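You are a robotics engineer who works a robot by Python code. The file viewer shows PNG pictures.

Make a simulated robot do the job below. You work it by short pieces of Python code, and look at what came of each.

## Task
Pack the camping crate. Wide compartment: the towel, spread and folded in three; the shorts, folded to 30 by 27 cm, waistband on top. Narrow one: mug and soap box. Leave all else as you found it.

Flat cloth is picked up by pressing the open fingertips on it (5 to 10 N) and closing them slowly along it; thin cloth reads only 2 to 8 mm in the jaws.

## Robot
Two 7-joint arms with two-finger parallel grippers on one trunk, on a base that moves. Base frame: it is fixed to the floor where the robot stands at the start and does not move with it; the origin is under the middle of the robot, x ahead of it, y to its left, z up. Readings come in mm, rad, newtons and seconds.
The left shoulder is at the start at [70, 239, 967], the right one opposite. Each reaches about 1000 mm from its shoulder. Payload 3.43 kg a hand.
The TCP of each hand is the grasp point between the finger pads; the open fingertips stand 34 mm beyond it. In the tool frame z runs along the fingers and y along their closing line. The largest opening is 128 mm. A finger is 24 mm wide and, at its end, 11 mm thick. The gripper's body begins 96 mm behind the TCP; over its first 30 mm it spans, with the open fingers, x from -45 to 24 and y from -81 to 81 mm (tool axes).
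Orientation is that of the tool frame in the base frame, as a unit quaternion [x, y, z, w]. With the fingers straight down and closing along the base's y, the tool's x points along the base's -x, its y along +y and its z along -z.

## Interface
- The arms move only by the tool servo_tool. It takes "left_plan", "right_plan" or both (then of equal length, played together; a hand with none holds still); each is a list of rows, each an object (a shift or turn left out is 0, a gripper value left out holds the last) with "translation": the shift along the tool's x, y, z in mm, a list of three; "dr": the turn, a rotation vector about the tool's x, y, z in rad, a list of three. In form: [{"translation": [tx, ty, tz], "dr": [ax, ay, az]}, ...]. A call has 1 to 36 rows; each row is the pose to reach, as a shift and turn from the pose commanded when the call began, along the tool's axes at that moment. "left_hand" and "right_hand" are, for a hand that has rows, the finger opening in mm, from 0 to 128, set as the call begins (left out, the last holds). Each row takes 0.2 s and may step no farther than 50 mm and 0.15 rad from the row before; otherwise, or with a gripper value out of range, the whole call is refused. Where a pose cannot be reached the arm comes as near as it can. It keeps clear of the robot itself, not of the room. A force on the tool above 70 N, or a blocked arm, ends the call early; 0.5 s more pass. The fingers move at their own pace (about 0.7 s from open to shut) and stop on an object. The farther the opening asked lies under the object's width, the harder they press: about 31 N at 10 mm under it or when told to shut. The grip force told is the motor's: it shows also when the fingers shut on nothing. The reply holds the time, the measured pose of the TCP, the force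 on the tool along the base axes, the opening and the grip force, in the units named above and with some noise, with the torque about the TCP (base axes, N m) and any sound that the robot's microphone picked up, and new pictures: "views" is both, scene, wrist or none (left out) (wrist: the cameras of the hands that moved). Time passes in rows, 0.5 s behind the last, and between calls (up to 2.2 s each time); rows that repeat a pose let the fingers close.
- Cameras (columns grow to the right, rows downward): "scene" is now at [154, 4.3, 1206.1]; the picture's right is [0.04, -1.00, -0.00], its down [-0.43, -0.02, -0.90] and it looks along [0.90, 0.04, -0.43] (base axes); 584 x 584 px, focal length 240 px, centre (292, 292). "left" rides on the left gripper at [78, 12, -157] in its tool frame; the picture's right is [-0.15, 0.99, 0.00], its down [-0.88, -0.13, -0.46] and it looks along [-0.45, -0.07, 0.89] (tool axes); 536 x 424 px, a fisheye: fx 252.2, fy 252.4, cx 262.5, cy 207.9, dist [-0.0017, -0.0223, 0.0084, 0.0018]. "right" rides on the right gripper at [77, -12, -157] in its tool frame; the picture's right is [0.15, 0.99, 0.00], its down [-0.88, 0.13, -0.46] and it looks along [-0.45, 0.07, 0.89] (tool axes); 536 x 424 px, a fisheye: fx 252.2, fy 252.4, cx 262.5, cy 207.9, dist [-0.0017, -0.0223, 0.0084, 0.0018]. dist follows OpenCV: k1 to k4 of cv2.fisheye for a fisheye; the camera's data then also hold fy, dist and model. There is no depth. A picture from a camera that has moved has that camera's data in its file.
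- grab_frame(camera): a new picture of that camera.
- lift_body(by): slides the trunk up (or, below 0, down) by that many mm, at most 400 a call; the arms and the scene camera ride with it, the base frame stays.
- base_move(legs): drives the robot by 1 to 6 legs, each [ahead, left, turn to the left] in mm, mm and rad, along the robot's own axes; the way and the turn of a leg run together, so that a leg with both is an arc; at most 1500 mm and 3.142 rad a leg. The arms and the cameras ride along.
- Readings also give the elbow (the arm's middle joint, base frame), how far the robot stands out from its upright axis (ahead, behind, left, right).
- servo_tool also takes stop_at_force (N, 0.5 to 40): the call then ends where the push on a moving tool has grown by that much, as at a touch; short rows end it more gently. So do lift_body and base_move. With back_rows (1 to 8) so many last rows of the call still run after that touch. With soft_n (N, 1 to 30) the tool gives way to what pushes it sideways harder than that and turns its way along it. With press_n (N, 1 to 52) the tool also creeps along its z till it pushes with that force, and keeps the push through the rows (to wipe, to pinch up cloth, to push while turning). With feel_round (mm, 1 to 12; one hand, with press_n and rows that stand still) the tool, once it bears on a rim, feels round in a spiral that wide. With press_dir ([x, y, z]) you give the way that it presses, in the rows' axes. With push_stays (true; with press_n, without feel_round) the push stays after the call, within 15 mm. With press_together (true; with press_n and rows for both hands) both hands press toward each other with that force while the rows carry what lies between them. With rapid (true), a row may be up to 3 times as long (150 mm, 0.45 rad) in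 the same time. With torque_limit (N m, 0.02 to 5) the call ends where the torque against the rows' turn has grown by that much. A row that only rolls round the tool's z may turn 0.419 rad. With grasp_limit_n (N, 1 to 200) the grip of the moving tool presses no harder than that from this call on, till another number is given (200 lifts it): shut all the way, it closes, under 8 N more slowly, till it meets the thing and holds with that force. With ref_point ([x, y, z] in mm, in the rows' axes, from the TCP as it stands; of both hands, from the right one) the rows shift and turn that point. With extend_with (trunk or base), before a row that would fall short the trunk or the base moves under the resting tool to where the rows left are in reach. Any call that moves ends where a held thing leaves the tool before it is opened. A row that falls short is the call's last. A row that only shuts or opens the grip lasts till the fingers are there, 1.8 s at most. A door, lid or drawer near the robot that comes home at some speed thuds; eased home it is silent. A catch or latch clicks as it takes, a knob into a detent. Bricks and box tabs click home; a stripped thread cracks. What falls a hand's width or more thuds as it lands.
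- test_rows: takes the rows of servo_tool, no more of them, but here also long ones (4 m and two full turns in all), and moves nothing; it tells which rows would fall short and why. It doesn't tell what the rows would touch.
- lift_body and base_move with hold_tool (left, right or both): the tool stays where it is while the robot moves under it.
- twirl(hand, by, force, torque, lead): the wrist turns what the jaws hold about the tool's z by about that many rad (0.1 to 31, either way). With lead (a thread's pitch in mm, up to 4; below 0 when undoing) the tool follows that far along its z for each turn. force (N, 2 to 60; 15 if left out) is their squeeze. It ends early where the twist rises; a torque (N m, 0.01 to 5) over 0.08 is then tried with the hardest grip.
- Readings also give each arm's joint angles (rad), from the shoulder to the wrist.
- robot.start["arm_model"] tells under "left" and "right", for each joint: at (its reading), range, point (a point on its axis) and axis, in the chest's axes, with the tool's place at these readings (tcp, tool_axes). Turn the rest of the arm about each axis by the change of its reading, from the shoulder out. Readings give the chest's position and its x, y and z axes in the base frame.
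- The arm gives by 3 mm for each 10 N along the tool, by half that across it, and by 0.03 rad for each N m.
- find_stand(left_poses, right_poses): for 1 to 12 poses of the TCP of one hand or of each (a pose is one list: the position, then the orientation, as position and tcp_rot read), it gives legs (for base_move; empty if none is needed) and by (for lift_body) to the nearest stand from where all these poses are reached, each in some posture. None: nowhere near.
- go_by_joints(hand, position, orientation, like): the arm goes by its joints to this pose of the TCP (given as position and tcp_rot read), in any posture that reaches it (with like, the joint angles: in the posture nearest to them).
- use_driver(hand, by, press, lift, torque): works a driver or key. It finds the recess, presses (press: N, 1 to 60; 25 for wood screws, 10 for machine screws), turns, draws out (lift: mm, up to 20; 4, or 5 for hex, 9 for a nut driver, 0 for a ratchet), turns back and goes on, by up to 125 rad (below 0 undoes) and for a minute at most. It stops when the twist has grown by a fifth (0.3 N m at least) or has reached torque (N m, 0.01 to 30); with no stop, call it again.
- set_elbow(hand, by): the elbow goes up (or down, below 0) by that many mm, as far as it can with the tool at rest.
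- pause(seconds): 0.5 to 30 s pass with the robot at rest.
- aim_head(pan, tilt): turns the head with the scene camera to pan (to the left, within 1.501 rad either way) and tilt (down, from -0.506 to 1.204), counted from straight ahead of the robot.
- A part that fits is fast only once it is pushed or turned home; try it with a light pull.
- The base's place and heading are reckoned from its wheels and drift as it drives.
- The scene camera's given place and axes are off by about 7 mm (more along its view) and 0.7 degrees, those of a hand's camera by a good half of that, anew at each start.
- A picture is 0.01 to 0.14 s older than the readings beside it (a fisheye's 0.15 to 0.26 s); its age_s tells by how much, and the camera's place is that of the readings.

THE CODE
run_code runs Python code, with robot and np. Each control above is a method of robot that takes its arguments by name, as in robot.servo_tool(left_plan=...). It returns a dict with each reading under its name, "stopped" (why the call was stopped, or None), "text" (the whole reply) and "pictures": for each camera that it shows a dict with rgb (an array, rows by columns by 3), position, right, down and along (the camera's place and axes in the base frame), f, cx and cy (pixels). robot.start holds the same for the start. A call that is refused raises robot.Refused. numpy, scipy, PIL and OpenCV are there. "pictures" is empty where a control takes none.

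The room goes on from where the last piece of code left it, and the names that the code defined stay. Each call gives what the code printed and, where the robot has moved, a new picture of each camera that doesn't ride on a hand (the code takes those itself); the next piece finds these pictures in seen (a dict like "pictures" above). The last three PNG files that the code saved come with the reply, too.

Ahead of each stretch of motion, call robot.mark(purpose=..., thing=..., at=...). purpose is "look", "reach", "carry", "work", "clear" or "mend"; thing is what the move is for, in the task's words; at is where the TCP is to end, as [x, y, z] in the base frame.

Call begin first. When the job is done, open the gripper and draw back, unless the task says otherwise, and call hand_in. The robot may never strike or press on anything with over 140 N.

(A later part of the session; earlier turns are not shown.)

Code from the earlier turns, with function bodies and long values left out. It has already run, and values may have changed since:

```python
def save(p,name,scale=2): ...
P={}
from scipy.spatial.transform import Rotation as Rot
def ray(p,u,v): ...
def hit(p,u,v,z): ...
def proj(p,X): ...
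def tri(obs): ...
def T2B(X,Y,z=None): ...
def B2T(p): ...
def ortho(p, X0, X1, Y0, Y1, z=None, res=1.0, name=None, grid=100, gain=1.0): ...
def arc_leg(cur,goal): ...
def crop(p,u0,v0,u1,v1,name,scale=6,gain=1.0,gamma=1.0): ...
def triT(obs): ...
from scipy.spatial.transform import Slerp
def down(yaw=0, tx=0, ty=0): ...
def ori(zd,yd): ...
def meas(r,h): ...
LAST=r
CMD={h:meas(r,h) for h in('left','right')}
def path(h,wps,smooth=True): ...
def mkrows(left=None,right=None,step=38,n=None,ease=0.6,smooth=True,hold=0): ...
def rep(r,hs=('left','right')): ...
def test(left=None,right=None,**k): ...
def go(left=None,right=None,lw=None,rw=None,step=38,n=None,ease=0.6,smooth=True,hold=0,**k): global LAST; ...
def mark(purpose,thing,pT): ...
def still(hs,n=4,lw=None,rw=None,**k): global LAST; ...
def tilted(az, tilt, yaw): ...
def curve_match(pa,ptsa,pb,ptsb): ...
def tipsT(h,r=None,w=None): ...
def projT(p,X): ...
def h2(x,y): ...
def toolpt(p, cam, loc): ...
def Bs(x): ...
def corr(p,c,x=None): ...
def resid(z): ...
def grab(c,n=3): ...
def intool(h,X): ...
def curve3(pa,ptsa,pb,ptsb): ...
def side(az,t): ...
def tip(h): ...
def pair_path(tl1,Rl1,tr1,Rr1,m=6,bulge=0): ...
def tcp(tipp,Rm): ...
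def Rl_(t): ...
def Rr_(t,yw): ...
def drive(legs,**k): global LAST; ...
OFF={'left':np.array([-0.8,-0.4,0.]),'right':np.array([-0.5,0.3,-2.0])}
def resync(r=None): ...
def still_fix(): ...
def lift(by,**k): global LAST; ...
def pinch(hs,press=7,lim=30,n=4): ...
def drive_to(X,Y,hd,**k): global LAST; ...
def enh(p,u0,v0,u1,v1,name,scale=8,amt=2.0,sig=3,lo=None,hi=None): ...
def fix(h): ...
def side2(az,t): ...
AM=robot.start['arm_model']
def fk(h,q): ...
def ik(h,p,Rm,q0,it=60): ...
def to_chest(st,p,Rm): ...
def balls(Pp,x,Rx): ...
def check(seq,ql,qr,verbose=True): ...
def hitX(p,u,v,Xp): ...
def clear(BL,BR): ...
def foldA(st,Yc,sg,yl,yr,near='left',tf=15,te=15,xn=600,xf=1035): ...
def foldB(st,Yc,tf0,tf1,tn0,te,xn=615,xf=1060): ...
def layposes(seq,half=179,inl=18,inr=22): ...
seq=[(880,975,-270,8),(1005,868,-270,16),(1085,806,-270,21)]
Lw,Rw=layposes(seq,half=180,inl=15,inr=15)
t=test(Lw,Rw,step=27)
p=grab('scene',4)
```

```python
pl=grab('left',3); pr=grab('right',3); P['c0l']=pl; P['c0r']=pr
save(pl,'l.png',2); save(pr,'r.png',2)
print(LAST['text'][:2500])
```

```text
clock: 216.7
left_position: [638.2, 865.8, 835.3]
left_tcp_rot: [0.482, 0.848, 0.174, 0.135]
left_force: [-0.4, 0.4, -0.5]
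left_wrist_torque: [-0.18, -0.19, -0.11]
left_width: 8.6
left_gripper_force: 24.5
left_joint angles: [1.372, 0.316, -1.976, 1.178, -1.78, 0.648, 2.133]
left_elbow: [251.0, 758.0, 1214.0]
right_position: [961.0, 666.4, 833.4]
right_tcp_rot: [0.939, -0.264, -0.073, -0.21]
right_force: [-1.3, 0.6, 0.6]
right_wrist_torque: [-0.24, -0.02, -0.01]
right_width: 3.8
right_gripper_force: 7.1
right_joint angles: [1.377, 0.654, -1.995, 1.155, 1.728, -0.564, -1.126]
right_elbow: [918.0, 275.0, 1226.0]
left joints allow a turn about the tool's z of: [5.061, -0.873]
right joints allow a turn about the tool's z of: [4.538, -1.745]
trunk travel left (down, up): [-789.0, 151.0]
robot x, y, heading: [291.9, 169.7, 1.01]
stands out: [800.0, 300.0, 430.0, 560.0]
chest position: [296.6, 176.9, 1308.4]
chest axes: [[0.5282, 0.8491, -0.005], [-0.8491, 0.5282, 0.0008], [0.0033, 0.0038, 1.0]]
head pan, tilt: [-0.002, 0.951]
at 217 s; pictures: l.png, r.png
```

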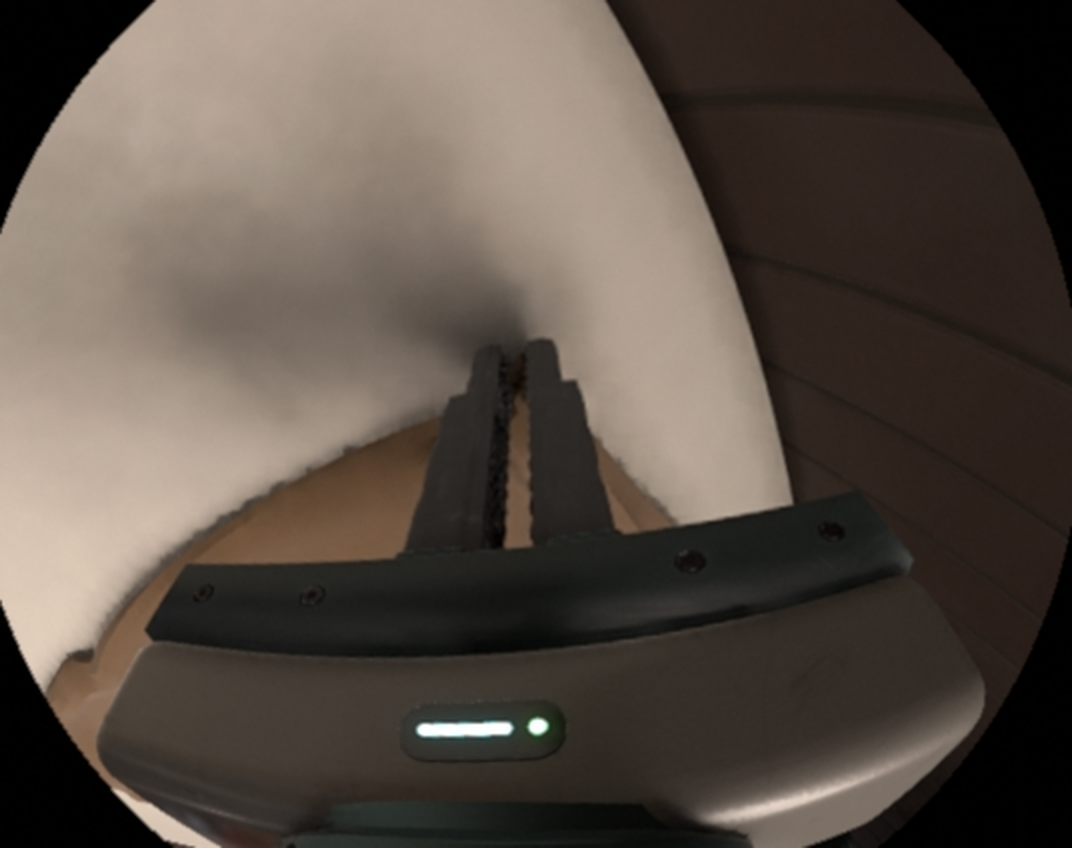

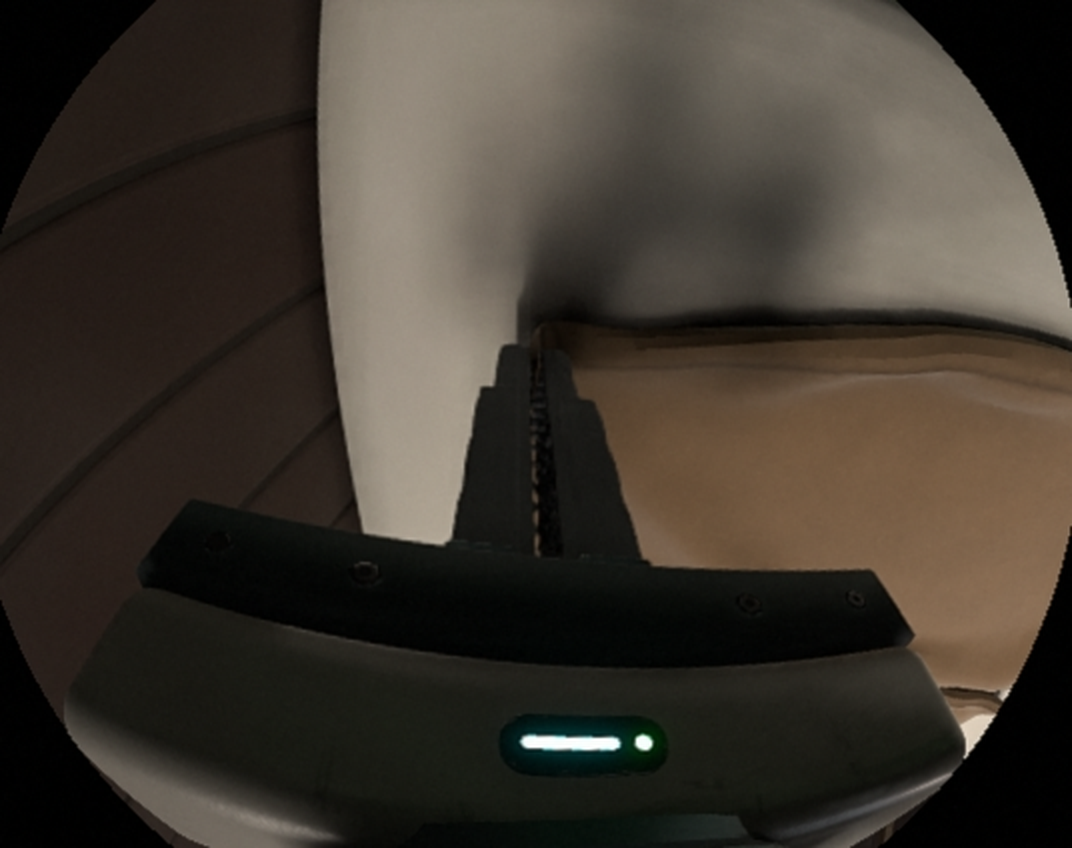

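```python
ql0=np.array(LAST['left_joint angles']); qr0=np.array(LAST['right_joint angles'])
def interp(a,b,t):
    return (a[0]+(b[0]-a[0])*t, Slerp([0,1],Rot.from_matrix([a[1],b[1]]))(t).as_matrix())
st0=np.array([299,-157,0.1,1308]); st1=np.array([250,-70,-42,1308])
La=tcp((1075,-85,880),down(200,18,0)); Ra=tcp((640,-70,890),down(10,0,8))
seq=[(st0,interp(CMD['left'],La,t),interp(CMD['right'],Ra,t)) for t in np.linspace(0,1,6)]
seq+=[(st0+(st1-st0)*t,La,Ra) for t in np.linspace(0.2,1,5)]
seq+=foldB(st1,-285,5,28,0,-20,xn=650,xf=1080)
check(seq,ql0,qr0)
print(AM['left']['range'],AM['right']['range'])
```

```text
[  0.   0. 330. 340.] [684. 684.] [ 1.4  0.3 -2.   1.1 -1.7  0.6  2.1] [ 1.4  0.6 -2.   1.1  1.8 -0.6 -1.1]
[  0.   0. 253. 342.] [681. 595.] [ 1.4  0.3 -2.   1.1 -1.7  0.7  1.9] [ 1.5  0.6 -2.2  1.6  1.3 -0.6 -0.2]
[  0.   0. 208. 342.] [678. 522.] [ 1.4  0.3 -2.   1.2 -1.7  0.8  1.8] [ 1.5  0.6 -2.   1.8  1.1 -0.9  0.4]
[  0.   0. 185. 272.] [675. 468.] [ 1.5  0.2 -2.   1.2 -1.7  0.8  1.7] [ 1.4  0.5 -1.9  2.   1.  -1.2  0.9]
[  0.   0. 179. 181.] [672. 436.] [ 1.5  0.2 -2.1  1.2 -1.7  0.9  1.6] [ 1.3  0.3 -1.8  2.1  1.1 -1.4  1.4]
[  0.   0. 147.  96.] [667. 423.] [ 1.6  0.2 -2.1  1.2 -1.7  0.9  1.5] [ 1.2  0.1 -1.7  2.2  1.1 -1.5  1.9]
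[  0.   0. 157.  99.] [646. 447.] [ 1.6  0.4 -2.1  1.3 -1.7  0.9  1.6] [ 1.2  0.1 -1.7  2.1  1.1 -1.5  1.7]
[  0.   0. 157. 101.] [625. 472.] [ 1.6  0.5 -2.2  1.4 -1.8  0.9  1.7] [ 1.2 -0.  -1.7  2.   1.2 -1.5  1.6]
[  0.   0. 155. 102.] [606. 498.] [ 1.6  0.7 -2.2  1.5 -1.8  0.9  1.8] [ 1.2 -0.1 -1.7  1.9  1.2 -1.5  1.4]
[  0.   0. 152. 100.] [589. 524.] [ 1.7  0.9 -2.2  1.6 -1.9  0.9  1.8] [ 1.2 -0.2 -1.7  1.8  1.2 -1.5  1.3]
[  0.   0. 144.  99.] [575. 551.] [ 1.7  1.1 -2.3  1.6 -1.9  0.9  1.8] [ 1.1 -0.3 -1.6  1.7  1.2 -1.6  1.1]
[  0.   0. 151. 131.] [673. 613.] [ 1.5  0.8 -2.3  1.2 -1.4  0.8  1.1] [ 0.8 -0.4 -1.6  1.5  0.8 -1.7  1.1]
[  0.   0. 108.  99.] [637. 577.] [ 1.6  0.9 -2.3  1.4 -1.5  0.8  1.2] [ 1.  -0.4 -1.6  1.6  1.  -1.8  1.2]
[  0.   0. 122. 127.] [624. 539.] [ 1.7  0.8 -2.3  1.4 -1.6  0.8  1.4] [ 1.3 -0.2 -1.6  1.8  1.3 -1.8  1.3]
[  0.   0. 184. 195.] [634. 516.] [ 1.7  0.7 -2.3  1.4 -1.6  0.8  1.5] [ 1.4 -0.  -1.6  1.9  1.3 -1.8  1.2]
[  0.   0. 217. 263.] [659. 519.] [ 1.7  0.6 -2.2  1.3 -1.7  0.7  1.6] [ 1.4  0.1 -1.6  1.8  1.2 -1.7  1. ]
[  0.   0. 209. 311.] [687. 544.] [ 1.5  0.4 -2.2  1.1 -1.8  0.6  1.7] [ 1.3  0.2 -1.7  1.8  1.1 -1.6  0.8]
[  0.   0. 195. 308.] [706. 580.] [ 1.4  0.4 -2.3  1.  -2.   0.5  1.9] [ 1.2  0.2 -1.8  1.6  1.  -1.5  0.8]
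[[-1.15192, 2.96706], [-0.40143, 2.56563], [-2.56563, 2.56563], [0.03491, 2.51327], [-2.86234, 2.86234], [-2.00713, 2.00713], [-3.00197, 3.00197]] [[-1.15192, 2.96706], [-0.40143, 2.56563], [-2.56563, 2.56563], [0.03491, 2.51327], [-2.86234, 2.86234], [-2.00713, 2.00713], [-3.00197, 3.00197]]
at 217 s; pictures: none, as the robot has not moved
```

```python
tl,tr=tip('left'),tip('right'); print(tl,tr)
Rl,Rr=CMD['left'][1],CMD['right'][1]
Lw=[tcp(tl+[5,2,1],Rl),tcp(tl+[24,16,4],Rl),tcp(tl+[28,24,40],down(232,21,-10)),tcp(tl+[15,22,85],down(215,20,-4))]
Rw=[tcp(tr+[5,-2,2],Rr),tcp(tr+[24,-14,6],Rr),tcp(tr+[26,-18,42],down(86,20,13)),tcp(tr+[0,-5,92],down(76,17,10))]
t=test(Lw,Rw,step=18)
if 'every row' in t['text']:
    mark('clear','shorts',Lw[-1][0])
    go(Lw,Rw,lw=36,rw=36,step=18)
    p=grab('scene',4); P['c1']=p
    save(p,'s.png',2); ortho(p,500,1250,-700,100,name='o.png')
```

```text
[1089.  -90.  806.] [1085. -450.  802.]
14 rows: every row is in reach
left T [1088.1  -63.9  920.9] err [-4.3  1.8 -2. ] 0.004 F [ 0.6  1.3 -0.6] w 35.7 gf 0.2 q [ 1.55  0.28 -2.02  1.22 -1.74  0.88  1.69] elb [ 788.  176. 1284.]
right T [1078.6 -460.   927. ] err [3.5 0.8 1. ] 0.015 F [ 0.7 -0.  -0.1] w 35.7 gf 0.2 q [ 1.57  0.67 -2.05  1.26  1.71 -0.77 -0.77] elb [ 729. -635. 1295.]
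t 219.8 stopped None ["left joints allow a turn about the tool's z of: [4.538, -1.396]", "right joints allow a turn about the tool's z of: [4.014, -2.094]"] chest [ 308. -157. 1308.]
at 220 s; pictures: scene, s.png, o.png
```

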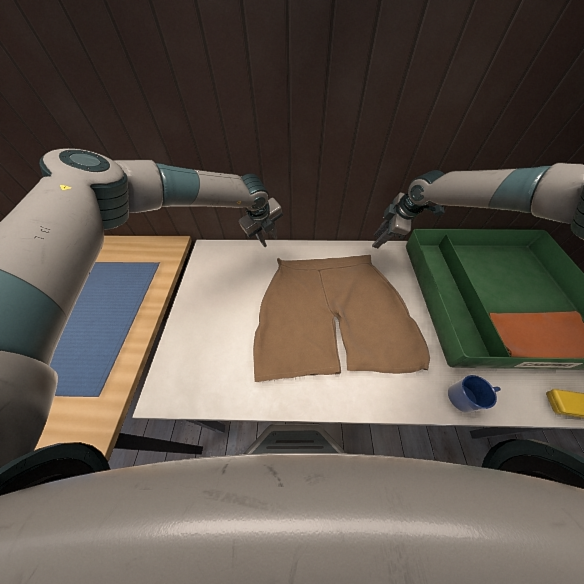

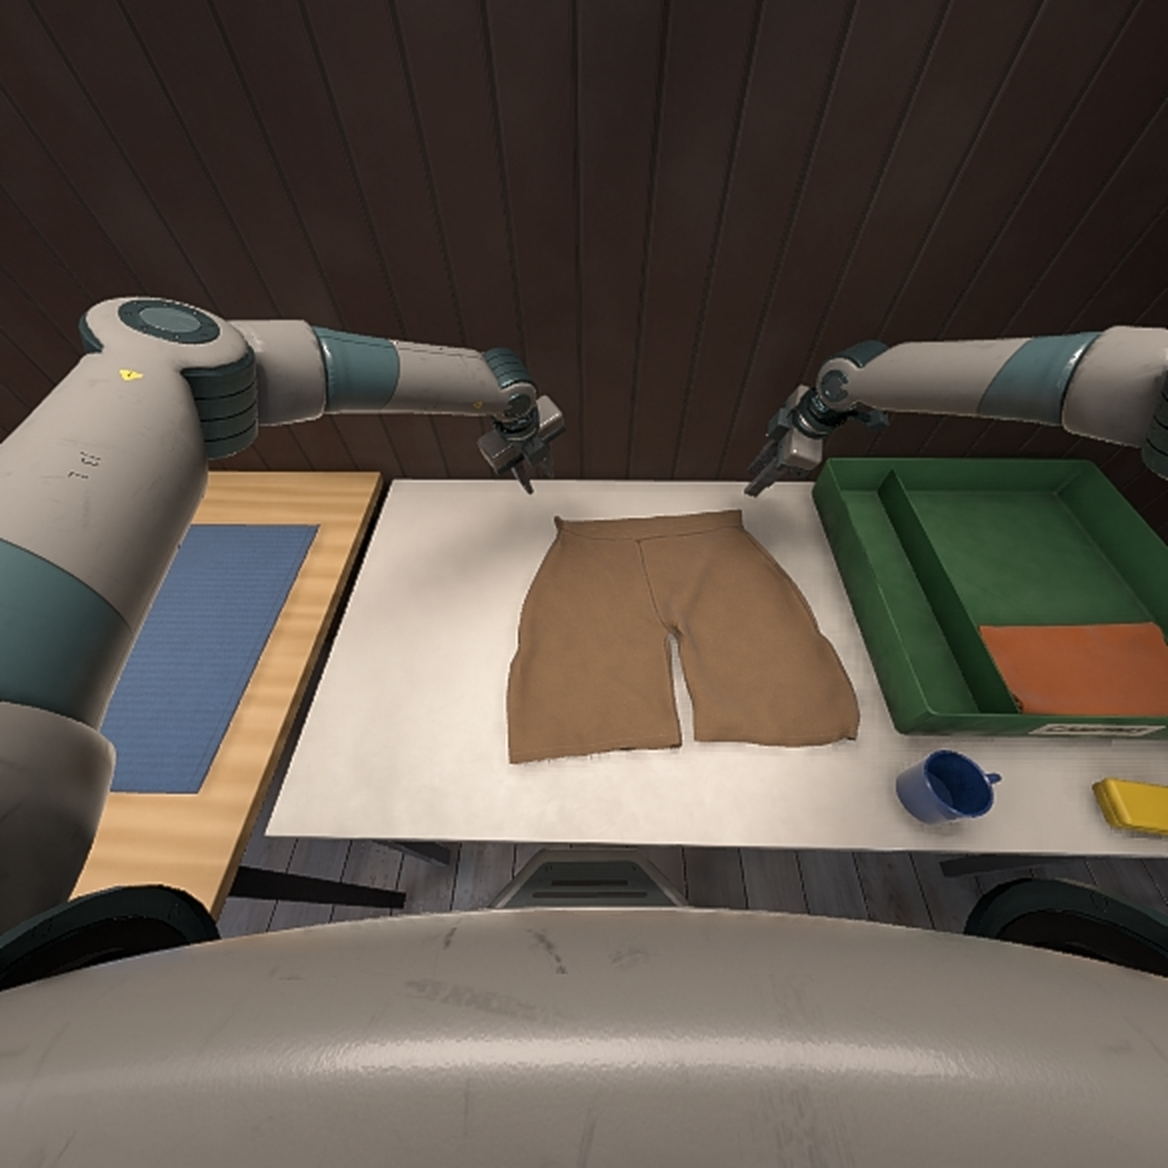

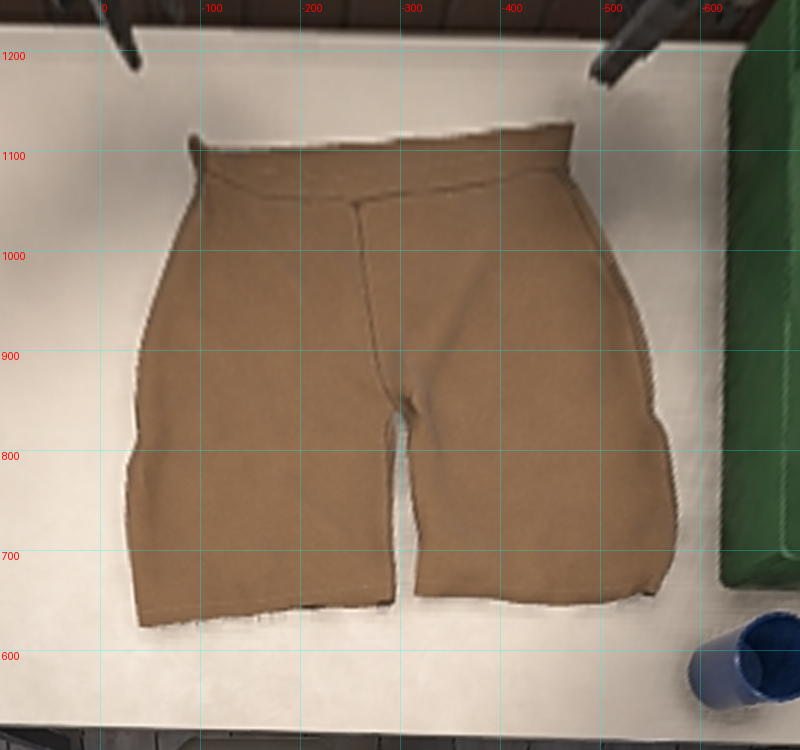

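```python
pl=grab('left',3); pr=grab('right',3); P['c1l']=pl; P['c1r']=pr
save(pl,'l.png',2); save(pr,'r.png',2)
crop(P['c1'],240,240,400,320,'c.png',7)
```

```text
at 220 s; pictures: l.png, r.png, c.png
```

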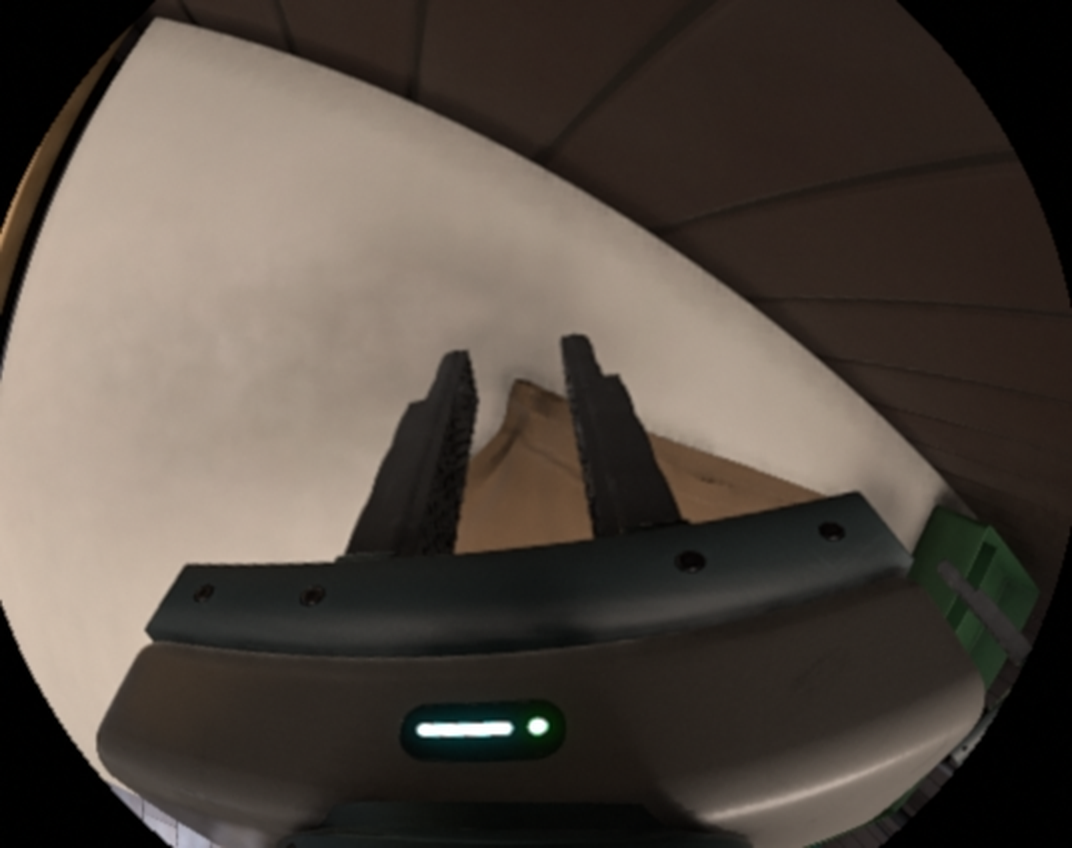

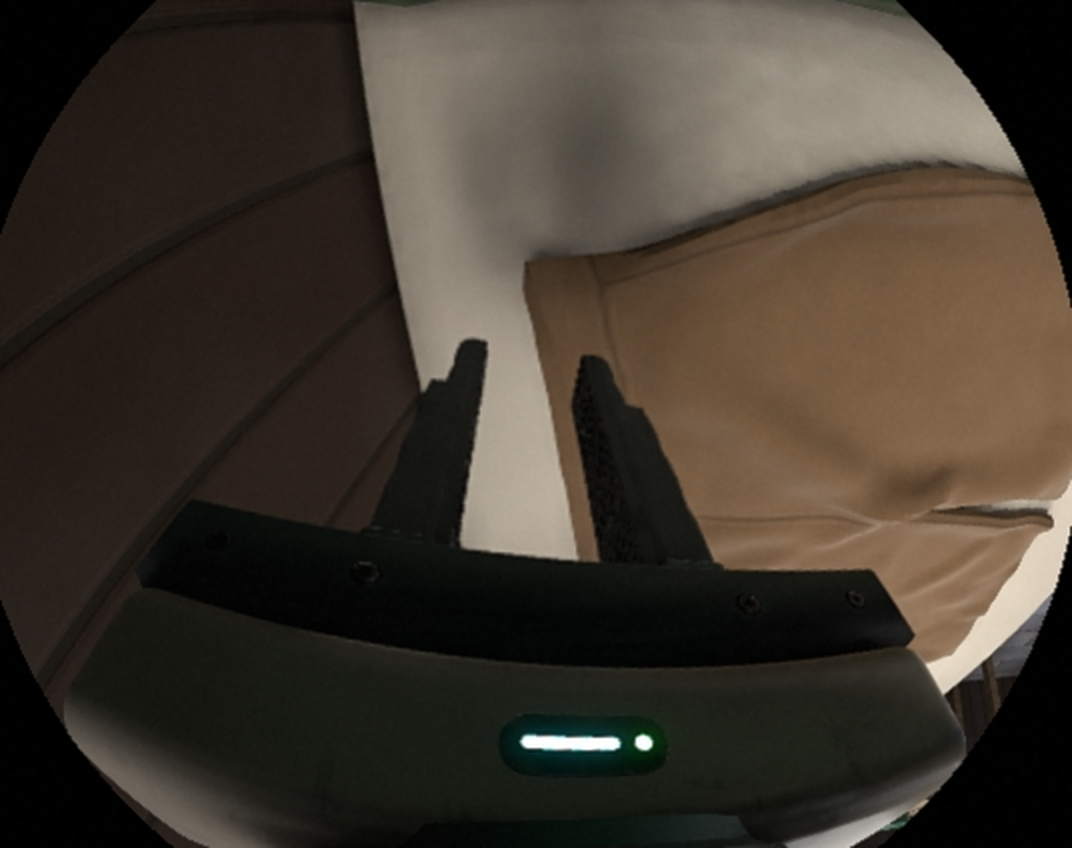

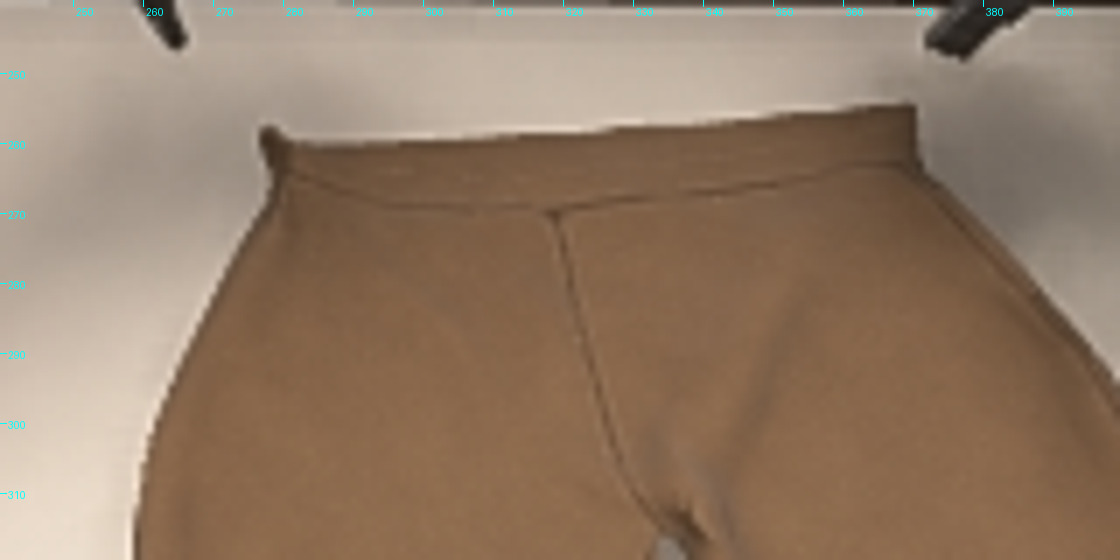

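```python
print('L corner',triT([(P['c1'],277.5,258),(P['c1l'],261,190)]))
print('R corner',triT([(P['c1'],370,254.3),(P['c1r'],263,131)]))
ortho(P['c1l'],980,1180,-220,-20,z=788,res=0.3,name='l.png',grid=20)
ql0=np.array(LAST['left_joint angles']); qr0=np.array(LAST['right_joint angles'])
def foldC(st,tf0=5,tf1=26,te=-20):
    seq=[]
    n0,n1=np.array([655,-60.]),np.array([680,-520.]); f0,f1=np.array([1072,-115.]),np.array([1088,-425.])
    for a in np.linspace(0,np.pi,7):
        u=a/np.pi; w=(1-np.cos(a))/2; hh=np.sin(a)
        n=tcp(np.r_[n0+(n1-n0)*w,783+190*hh+20*u],down(0,0,te*u)); f_=tcp(np.r_[f0+(f1-f0)*w,783+130*hh+20*u],down(180,tf0+(tf1-tf0)*u,te*u))
        seq.append((st,f_,n))
    return seq
for st1 in [(250,-70,-42,1308),(270,-80,-36,1308),(285,-100,-30,1308),(270,-60,-32,1308)]:
    st1=np.array(st1,float); print(st1)
    seq=[(st0,interp(CMD['left'],La,t),interp(CMD['right'],Ra,t)) for t in np.linspace(0,1,6)]
    seq+=[(st0+(st1-st0)*t,La,Ra) for t in np.linspace(0.2,1,5)]
    ql,qr=ql0,qr0
    for st,(a,b),(c,d) in seq:
        ql=ik('left',*to_chest(st,a,b),ql)[0]; qr=ik('right',*to_chest(st,c,d),qr)[0]
    check(foldC(st1),ql,qr)
```

```text
L corner (array([1094.7,  -93.6,  798.6]), [0.2, 0.2])
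R corner (array([1114.8, -465.3,  794.9]), [1.9, 1.9])
[ 250.  -70.  -42. 1308.]
[  0.   0. 155. 133.] [663. 618.] [ 1.5  0.9 -2.2  1.2 -1.4  0.8  1.1] [ 0.8 -0.4 -1.6  1.5  0.8 -1.7  1.1]
[  0.   0. 107. 104.] [628. 580.] [ 1.6  0.9 -2.3  1.4 -1.5  0.8  1.2] [ 1.1 -0.4 -1.6  1.6  1.1 -1.8  1.2]
[  0.   0. 124. 138.] [617. 546.] [ 1.7  0.9 -2.3  1.5 -1.6  0.9  1.3] [ 1.3 -0.2 -1.6  1.7  1.3 -1.8  1.3]
[  0.   0. 192. 211.] [629. 530.] [ 1.7  0.8 -2.2  1.4 -1.6  0.8  1.4] [ 1.4 -0.1 -1.6  1.8  1.3 -1.8  1.1]
[  0.   0. 213. 285.] [656. 540.] [ 1.7  0.6 -2.2  1.3 -1.7  0.8  1.5] [ 1.4  0.1 -1.6  1.8  1.3 -1.7  0.9]
[  0.   0. 206. 321.] [684. 570.] [ 1.5  0.5 -2.2  1.1 -1.8  0.6  1.6] [ 1.4  0.2 -1.7  1.7  1.1 -1.6  0.8]
[  0.   0. 194. 312.] [704. 608.] [ 1.4  0.4 -2.2  1.  -1.9  0.5  1.8] [ 1.3  0.2 -1.8  1.5  1.  -1.5  0.7]
[ 270.  -80.  -36. 1308.]
[  0.   0. 158. 134.] [662. 590.] [ 1.5  0.7 -2.2  1.2 -1.5  0.8  1.1] [ 0.9 -0.3 -1.7  1.6  0.9 -1.6  1.2]
[  0.   0. 112.  90.] [627. 550.] [ 1.6  0.8 -2.2  1.4 -1.6  0.8  1.3] [ 1.1 -0.3 -1.6  1.7  1.1 -1.8  1.4]
[  0.   0. 130. 129.] [617. 511.] [ 1.7  0.8 -2.2  1.5 -1.6  0.9  1.4] [ 1.3 -0.2 -1.6  1.9  1.3 -1.8  1.4]
[  0.   0. 199. 196.] [630. 489.] [ 1.7  0.6 -2.2  1.4 -1.6  0.8  1.5] [ 1.4  0.1 -1.6  2.   1.4 -1.8  1.3]
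[  0.   0. 214. 262.] [658. 495.] [ 1.6  0.5 -2.2  1.3 -1.7  0.8  1.5] [ 1.4  0.3 -1.6  1.9  1.3 -1.7  1.1]
[  0.   0. 206. 309.] [687. 525.] [ 1.5  0.4 -2.2  1.1 -1.8  0.7  1.6] [ 1.4  0.4 -1.7  1.8  1.1 -1.6  0.9]
[  0.   0. 195. 314.] [707. 565.] [ 1.4  0.3 -2.2  1.  -1.9  0.5  1.8] [ 1.3  0.3 -1.8  1.7  1.  -1.5  0.8]
[ 285. -100.  -30. 1308.]
[  0.   0. 157. 127.] [664. 572.] [ 1.5  0.6 -2.2  1.2 -1.5  0.9  1.1] [ 0.9 -0.2 -1.8  1.6  1.  -1.6  1.4]
[  0.   0. 111.  80.] [629. 529.] [ 1.6  0.7 -2.2  1.4 -1.6  0.9  1.3] [ 1.1 -0.2 -1.7  1.8  1.1 -1.8  1.5]
[  0.   0. 130. 117.] [619. 485.] [ 1.7  0.7 -2.2  1.5 -1.6  0.9  1.4] [ 1.3 -0.1 -1.6  2.   1.3 -1.8  1.5]
[  0.   0. 198. 175.] [632. 455.] [ 1.7  0.5 -2.2  1.4 -1.6  0.8  1.5] [ 1.4  0.1 -1.6  2.1  1.4 -1.8  1.4]
[  0.   0. 214. 232.] [659. 455.] [ 1.6  0.4 -2.2  1.3 -1.7  0.8  1.5] [ 1.4  0.3 -1.7  2.1  1.3 -1.7  1.2]
[  0.   0. 206. 273.] [688. 483.] [ 1.5  0.3 -2.2  1.1 -1.8  0.7  1.6] [ 1.4  0.5 -1.8  2.   1.1 -1.6  1. ]
[  0.   0. 195. 301.] [708. 526.] [ 1.4  0.2 -2.2  1.  -1.9  0.5  1.7] [ 1.3  0.5 -1.9  1.8  1.  -1.5  1. ]
[ 270.  -60.  -32. 1308.]
[  0.   0. 161. 143.] [682. 571.] [ 1.4  0.6 -2.2  1.1 -1.5  0.9  1.1] [ 1.1 -0.2 -1.8  1.7  1.1 -1.5  1.4]
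[  0.   0. 126. 107.] [648. 529.] [ 1.6  0.7 -2.2  1.3 -1.5  0.9  1.2] [ 1.2 -0.2 -1.7  1.8  1.2 -1.7  1.5]
[  0.   0. 149. 148.] [640. 491.] [ 1.7  0.6 -2.2  1.4 -1.6  0.9  1.3] [ 1.3 -0.  -1.6  1.9  1.3 -1.8  1.4]
[  0.   0. 209. 208.] [656. 471.] [ 1.7  0.5 -2.1  1.3 -1.6  0.9  1.4] [ 1.4  0.2 -1.6  2.   1.4 -1.8  1.3]
[  0.   0. 211. 268.] [685. 480.] [ 1.6  0.4 -2.1  1.1 -1.6  0.8  1.4] [ 1.4  0.4 -1.6  2.   1.3 -1.7  1.1]
[  0.   0. 202. 312.] [715. 512.] [ 1.5  0.2 -2.1  0.9 -1.7  0.7  1.5] [ 1.4  0.5 -1.7  1.9  1.1 -1.6  0.9]
[  0.   0. 189. 320.] [735. 554.] [ 1.4  0.1 -2.1  0.8 -1.8  0.6  1.5] [ 1.2  0.5 -1.8  1.7  1.  -1.5  0.8]
at 220 s; pictures: l.png
```

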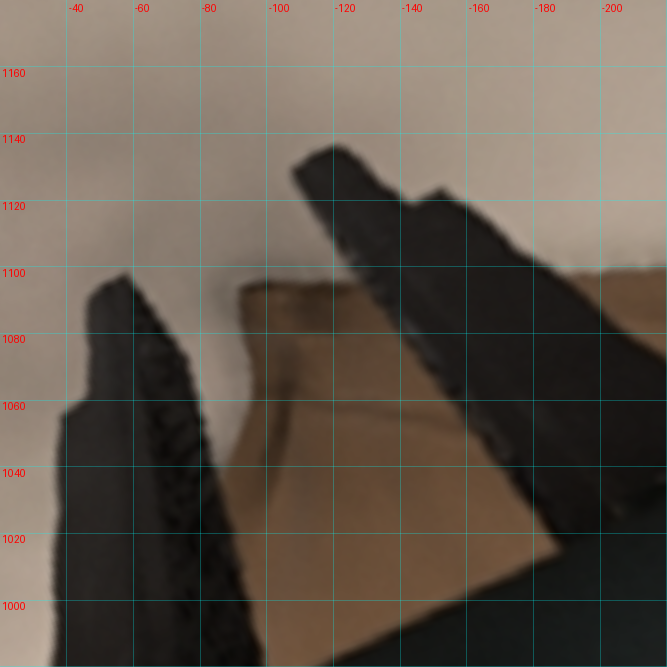

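```python
Rw=[tcp((860,-270,905),down(42,9,8)),tcp((655,-85,885),down(8,0,6))]
t=test(None,Rw)
if 'every row' in t['text']:
    mark('reach','shorts',Rw[-1][0])
    go(None,Rw,rw=40)
    r=drive_to(280,-85,-33,hold_tool='both')
    p=grab('scene',4); P['c2']=p
    pl=grab('left',3); pr=grab('right',3); P['c2l']=pl; P['c2r']=pr
    save(p,'s.png',2); save(pl,'l.png',2); save(pr,'r.png',2)
```

```text
18 rows: every row is in reach
right T [655.  -91.3 917.4] err [ 0.  -2.8 -1.4] 0.012 F [0.4 0.1 0.1] w 39.9 gf 0.1 q [ 1.42  0.12 -1.92  2.17  1.18 -1.28  1.98] elb [ 796. -411. 1233.]
t 224.7 stopped None ["right joints allow a turn about the tool's z of: [1.396, -4.363]"] chest [ 307. -155. 1308.]
left T [1088.2  -48.3  920.2] err [-4.1  3.2 -2.4] 0.016 F [ 0.6  0.6 -0.3] w 35.7 gf 0.0 q [ 1.66  0.96 -2.17  1.65 -1.96  0.89  2.08] elb [ 871.  228. 1315.]
right T [655.3 -84.8 917.1] err [ 0.  -2.8 -1.4] 0.028 F [ 0.3 -0.3 -0.2] w 39.9 gf 0.1 q [ 1.43 -0.22 -1.9   1.88  1.34 -1.23  1.42] elb [ 625. -435. 1240.]
t 229.9 stopped None [] chest [ 288.  -84. 1309.]
robot T [282. -80.   0.] -31.6
at 230 s; pictures: scene, s.png, l.png, r.png
```

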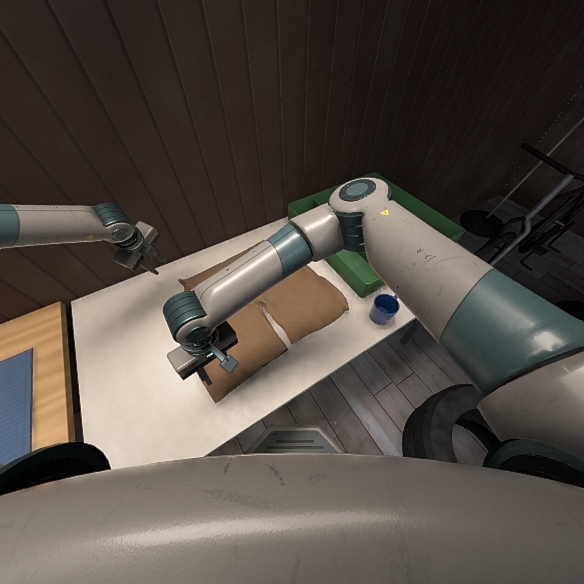

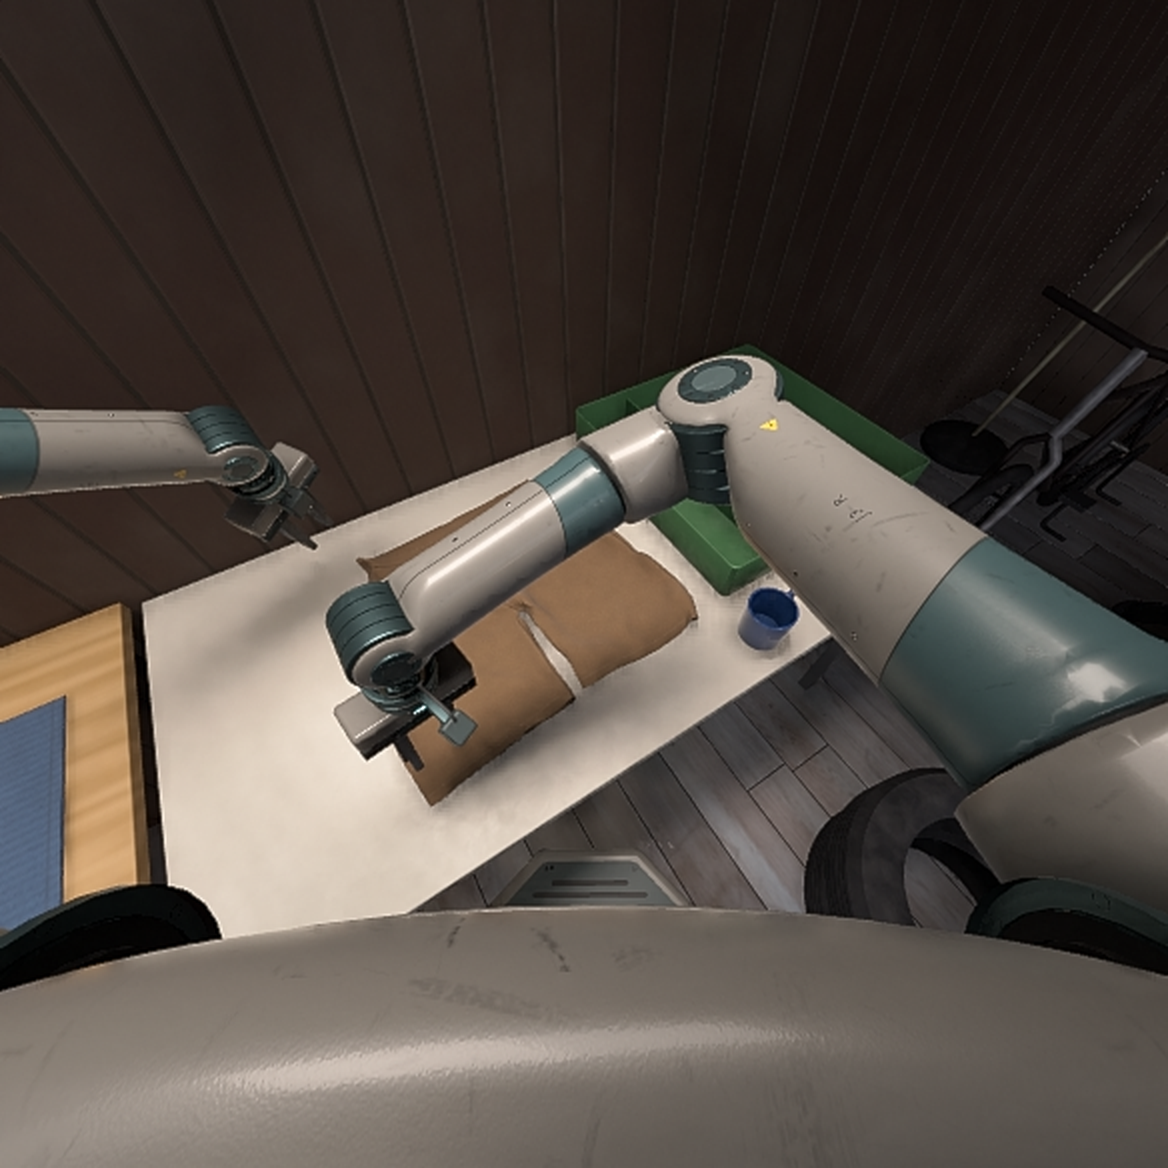

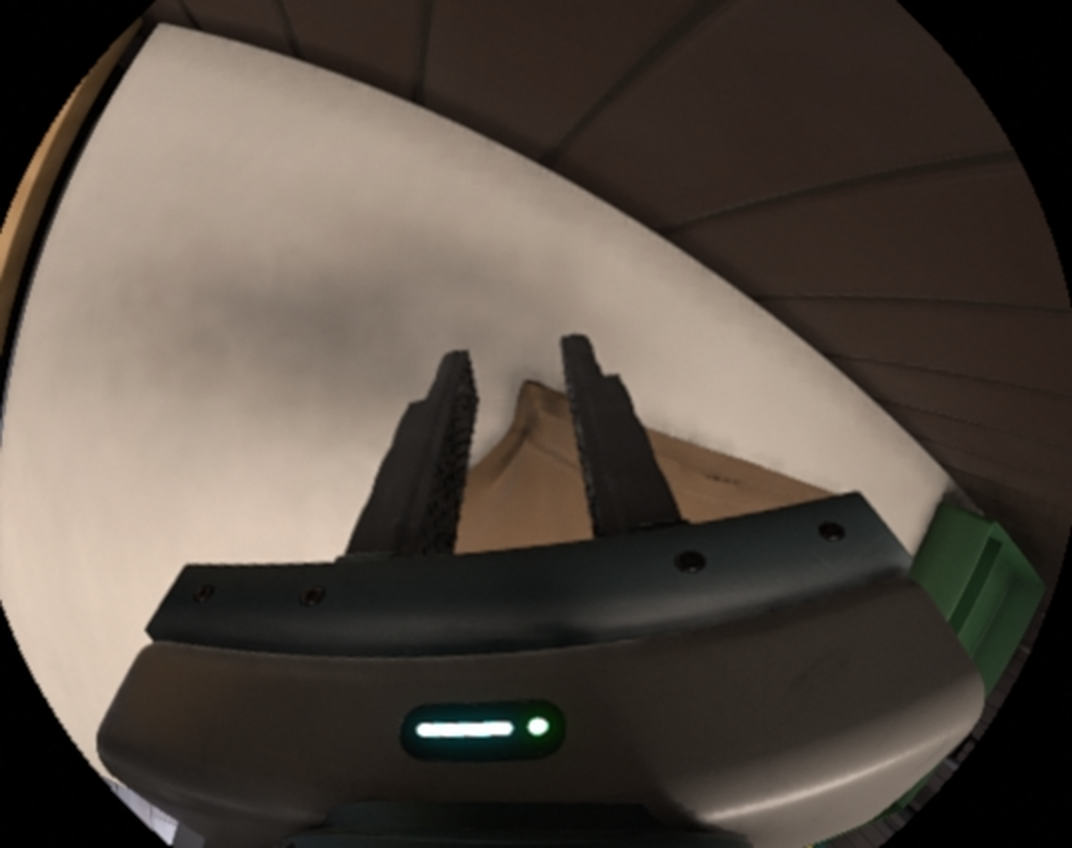

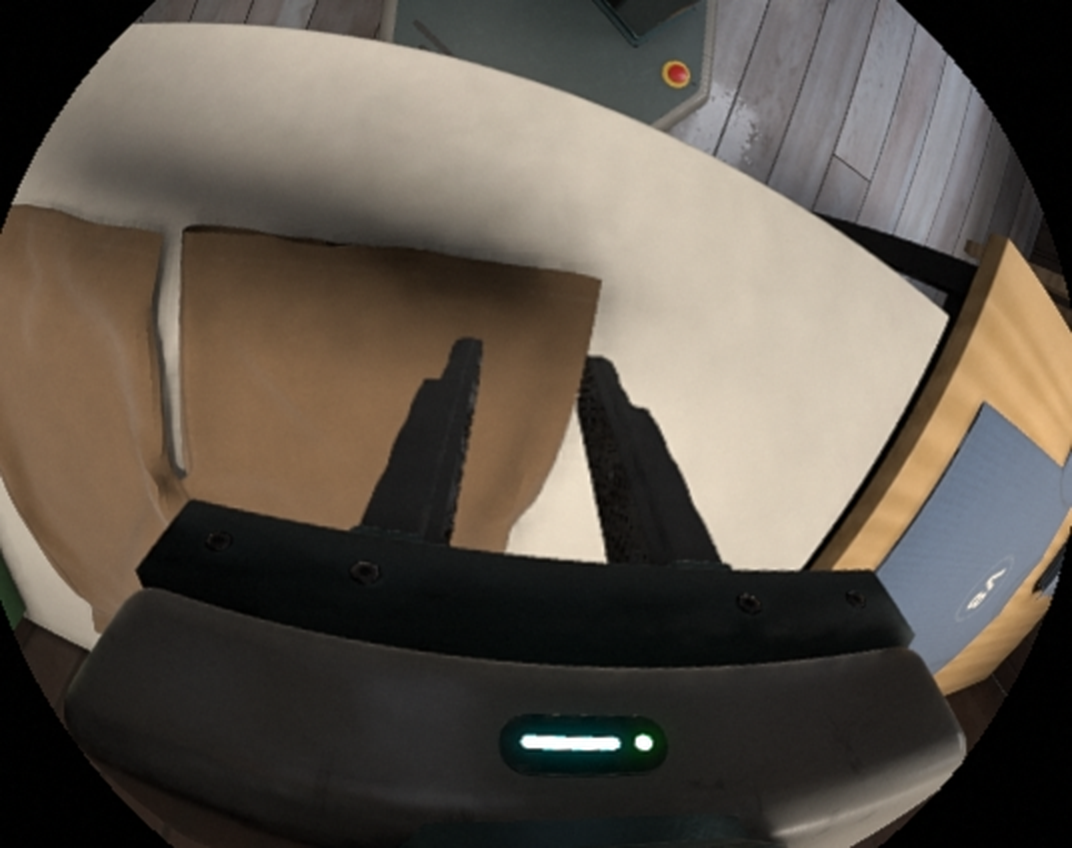

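```python
ortho(P['c2'],500,1250,-700,100,z=787,name='o.png')
ortho(P['c2r'],560,860,-340,20,z=787,res=0.4,name='r.png',grid=20)
ortho(P['c2l'],980,1180,-220,-20,z=790,res=0.3,name='l.png',grid=20)
print('L corner',triT([(P['c2'],178.5,279),(P['c2l'],264,190)]))
print('hem corner',triT([(P['c2'],216,403),(P['c2r'],301,140)]))
```

```text
L corner (array([1097.2,  -82.1,  799. ]), [0.8, 0.8])
hem corner (array([622.3, -35.6, 785.5]), [2.0, 2.0])
at 230 s; pictures: o.png, r.png, l.png
```

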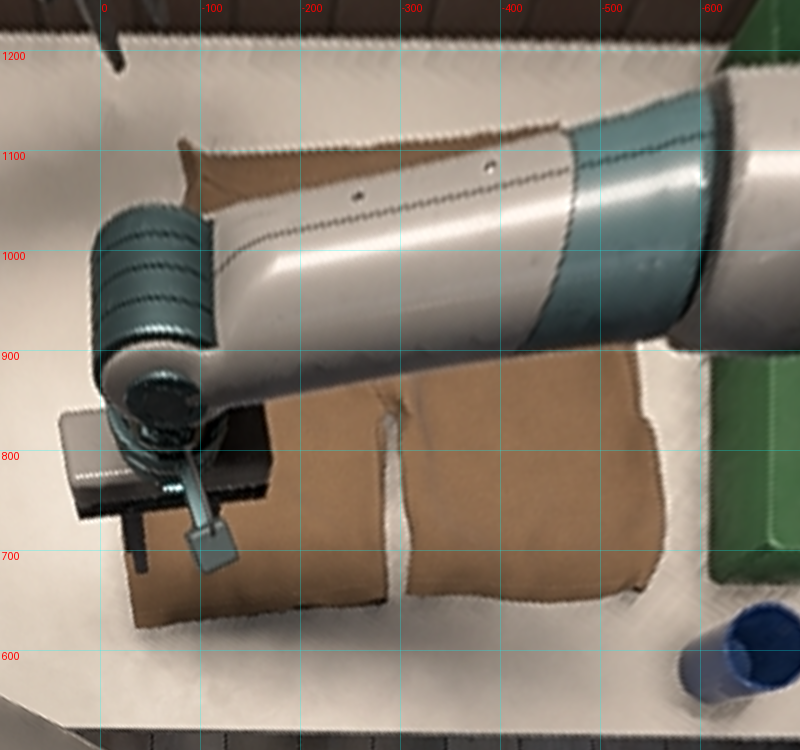

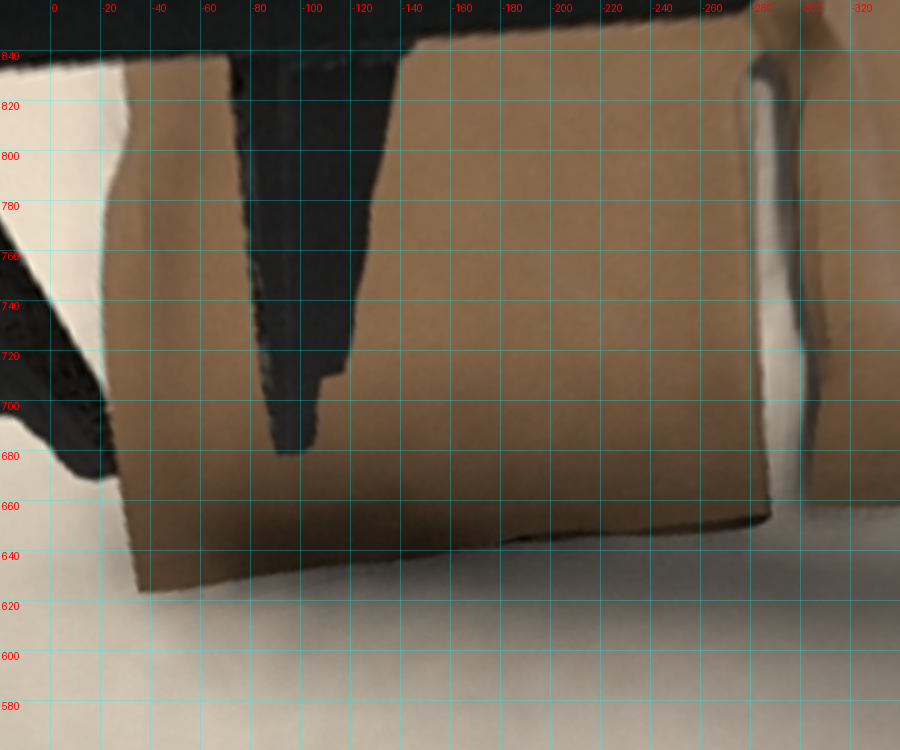

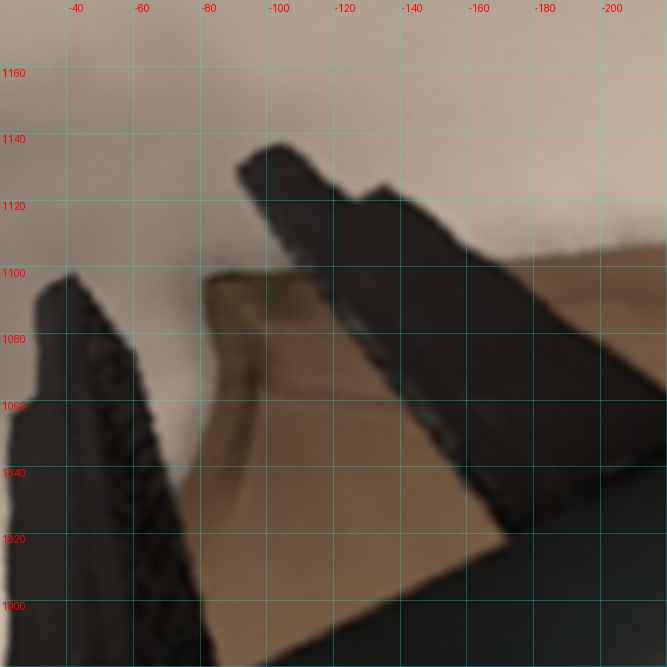

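```python
for h in ('left','right'):
    p_,R_=meas(LAST,h); print(h,p_,Rot.from_matrix(R_@CMD[h][1].T).as_rotvec())
OFF['left']=np.array([-2.,1,-1.5]); OFF['right']=np.array([0.,-1,-1.5])
resync()
Rn=down(4,0,0); Rf=down(183,6,0)
Lw=[tcp((1090,-88,850),down(193,11,-1)),tcp((1077,-110,815),Rf)]
Rw=[tcp((650,-62,848),down(5,0,2)),tcp((648,-55,812),Rn)]
t=test(Lw,Rw,step=22)
if 'every row' in t['text']:
    mark('reach','shorts',Rw[-1][0])
    go(Lw,Rw,lw=40,step=22)
    pl=grab('left',3); pr=grab('right',3); P['c3l']=pl; P['c3r']=pr
    save(pl,'l.png',2); save(pr,'r.png',2)
    print(tip('left'),tip('right'))
```

```text
left [1088.237  -48.339  920.2  ] [ 0.001 -0.     0.016]
right [655.254 -84.769 917.1  ] [-0.003 -0.     0.028]
11 rows: every row is in reach
left T [1071.5 -109.1  847.3] err [-1.9  0.9 -1.5] 0.004 F [0.1 0.6 0.2] w 39.7 gf 0.1 q [ 1.49  0.74 -2.1   1.32 -1.6   0.96  1.25] elb [ 892.  134. 1266.]
right T [647.3 -56.1 844.2] err [-0.7 -1.1 -1.8] 0.004 F [-0.1 -0.3  0.2] w 39.9 gf 0.1 q [ 1.22 -0.31 -1.94  1.72  1.19 -1.38  1.5 ] elb [ 614. -384. 1159.]
t 232.6 stopped None ["left joints allow a turn about the tool's z of: [4.189, -1.745]", "right joints allow a turn about the tool's z of: [1.745, -4.538]"] chest [ 288.  -85. 1309.]
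[1077. -110.  815.] [648. -55. 812.]
at 233 s; pictures: scene, l.png, r.png
```

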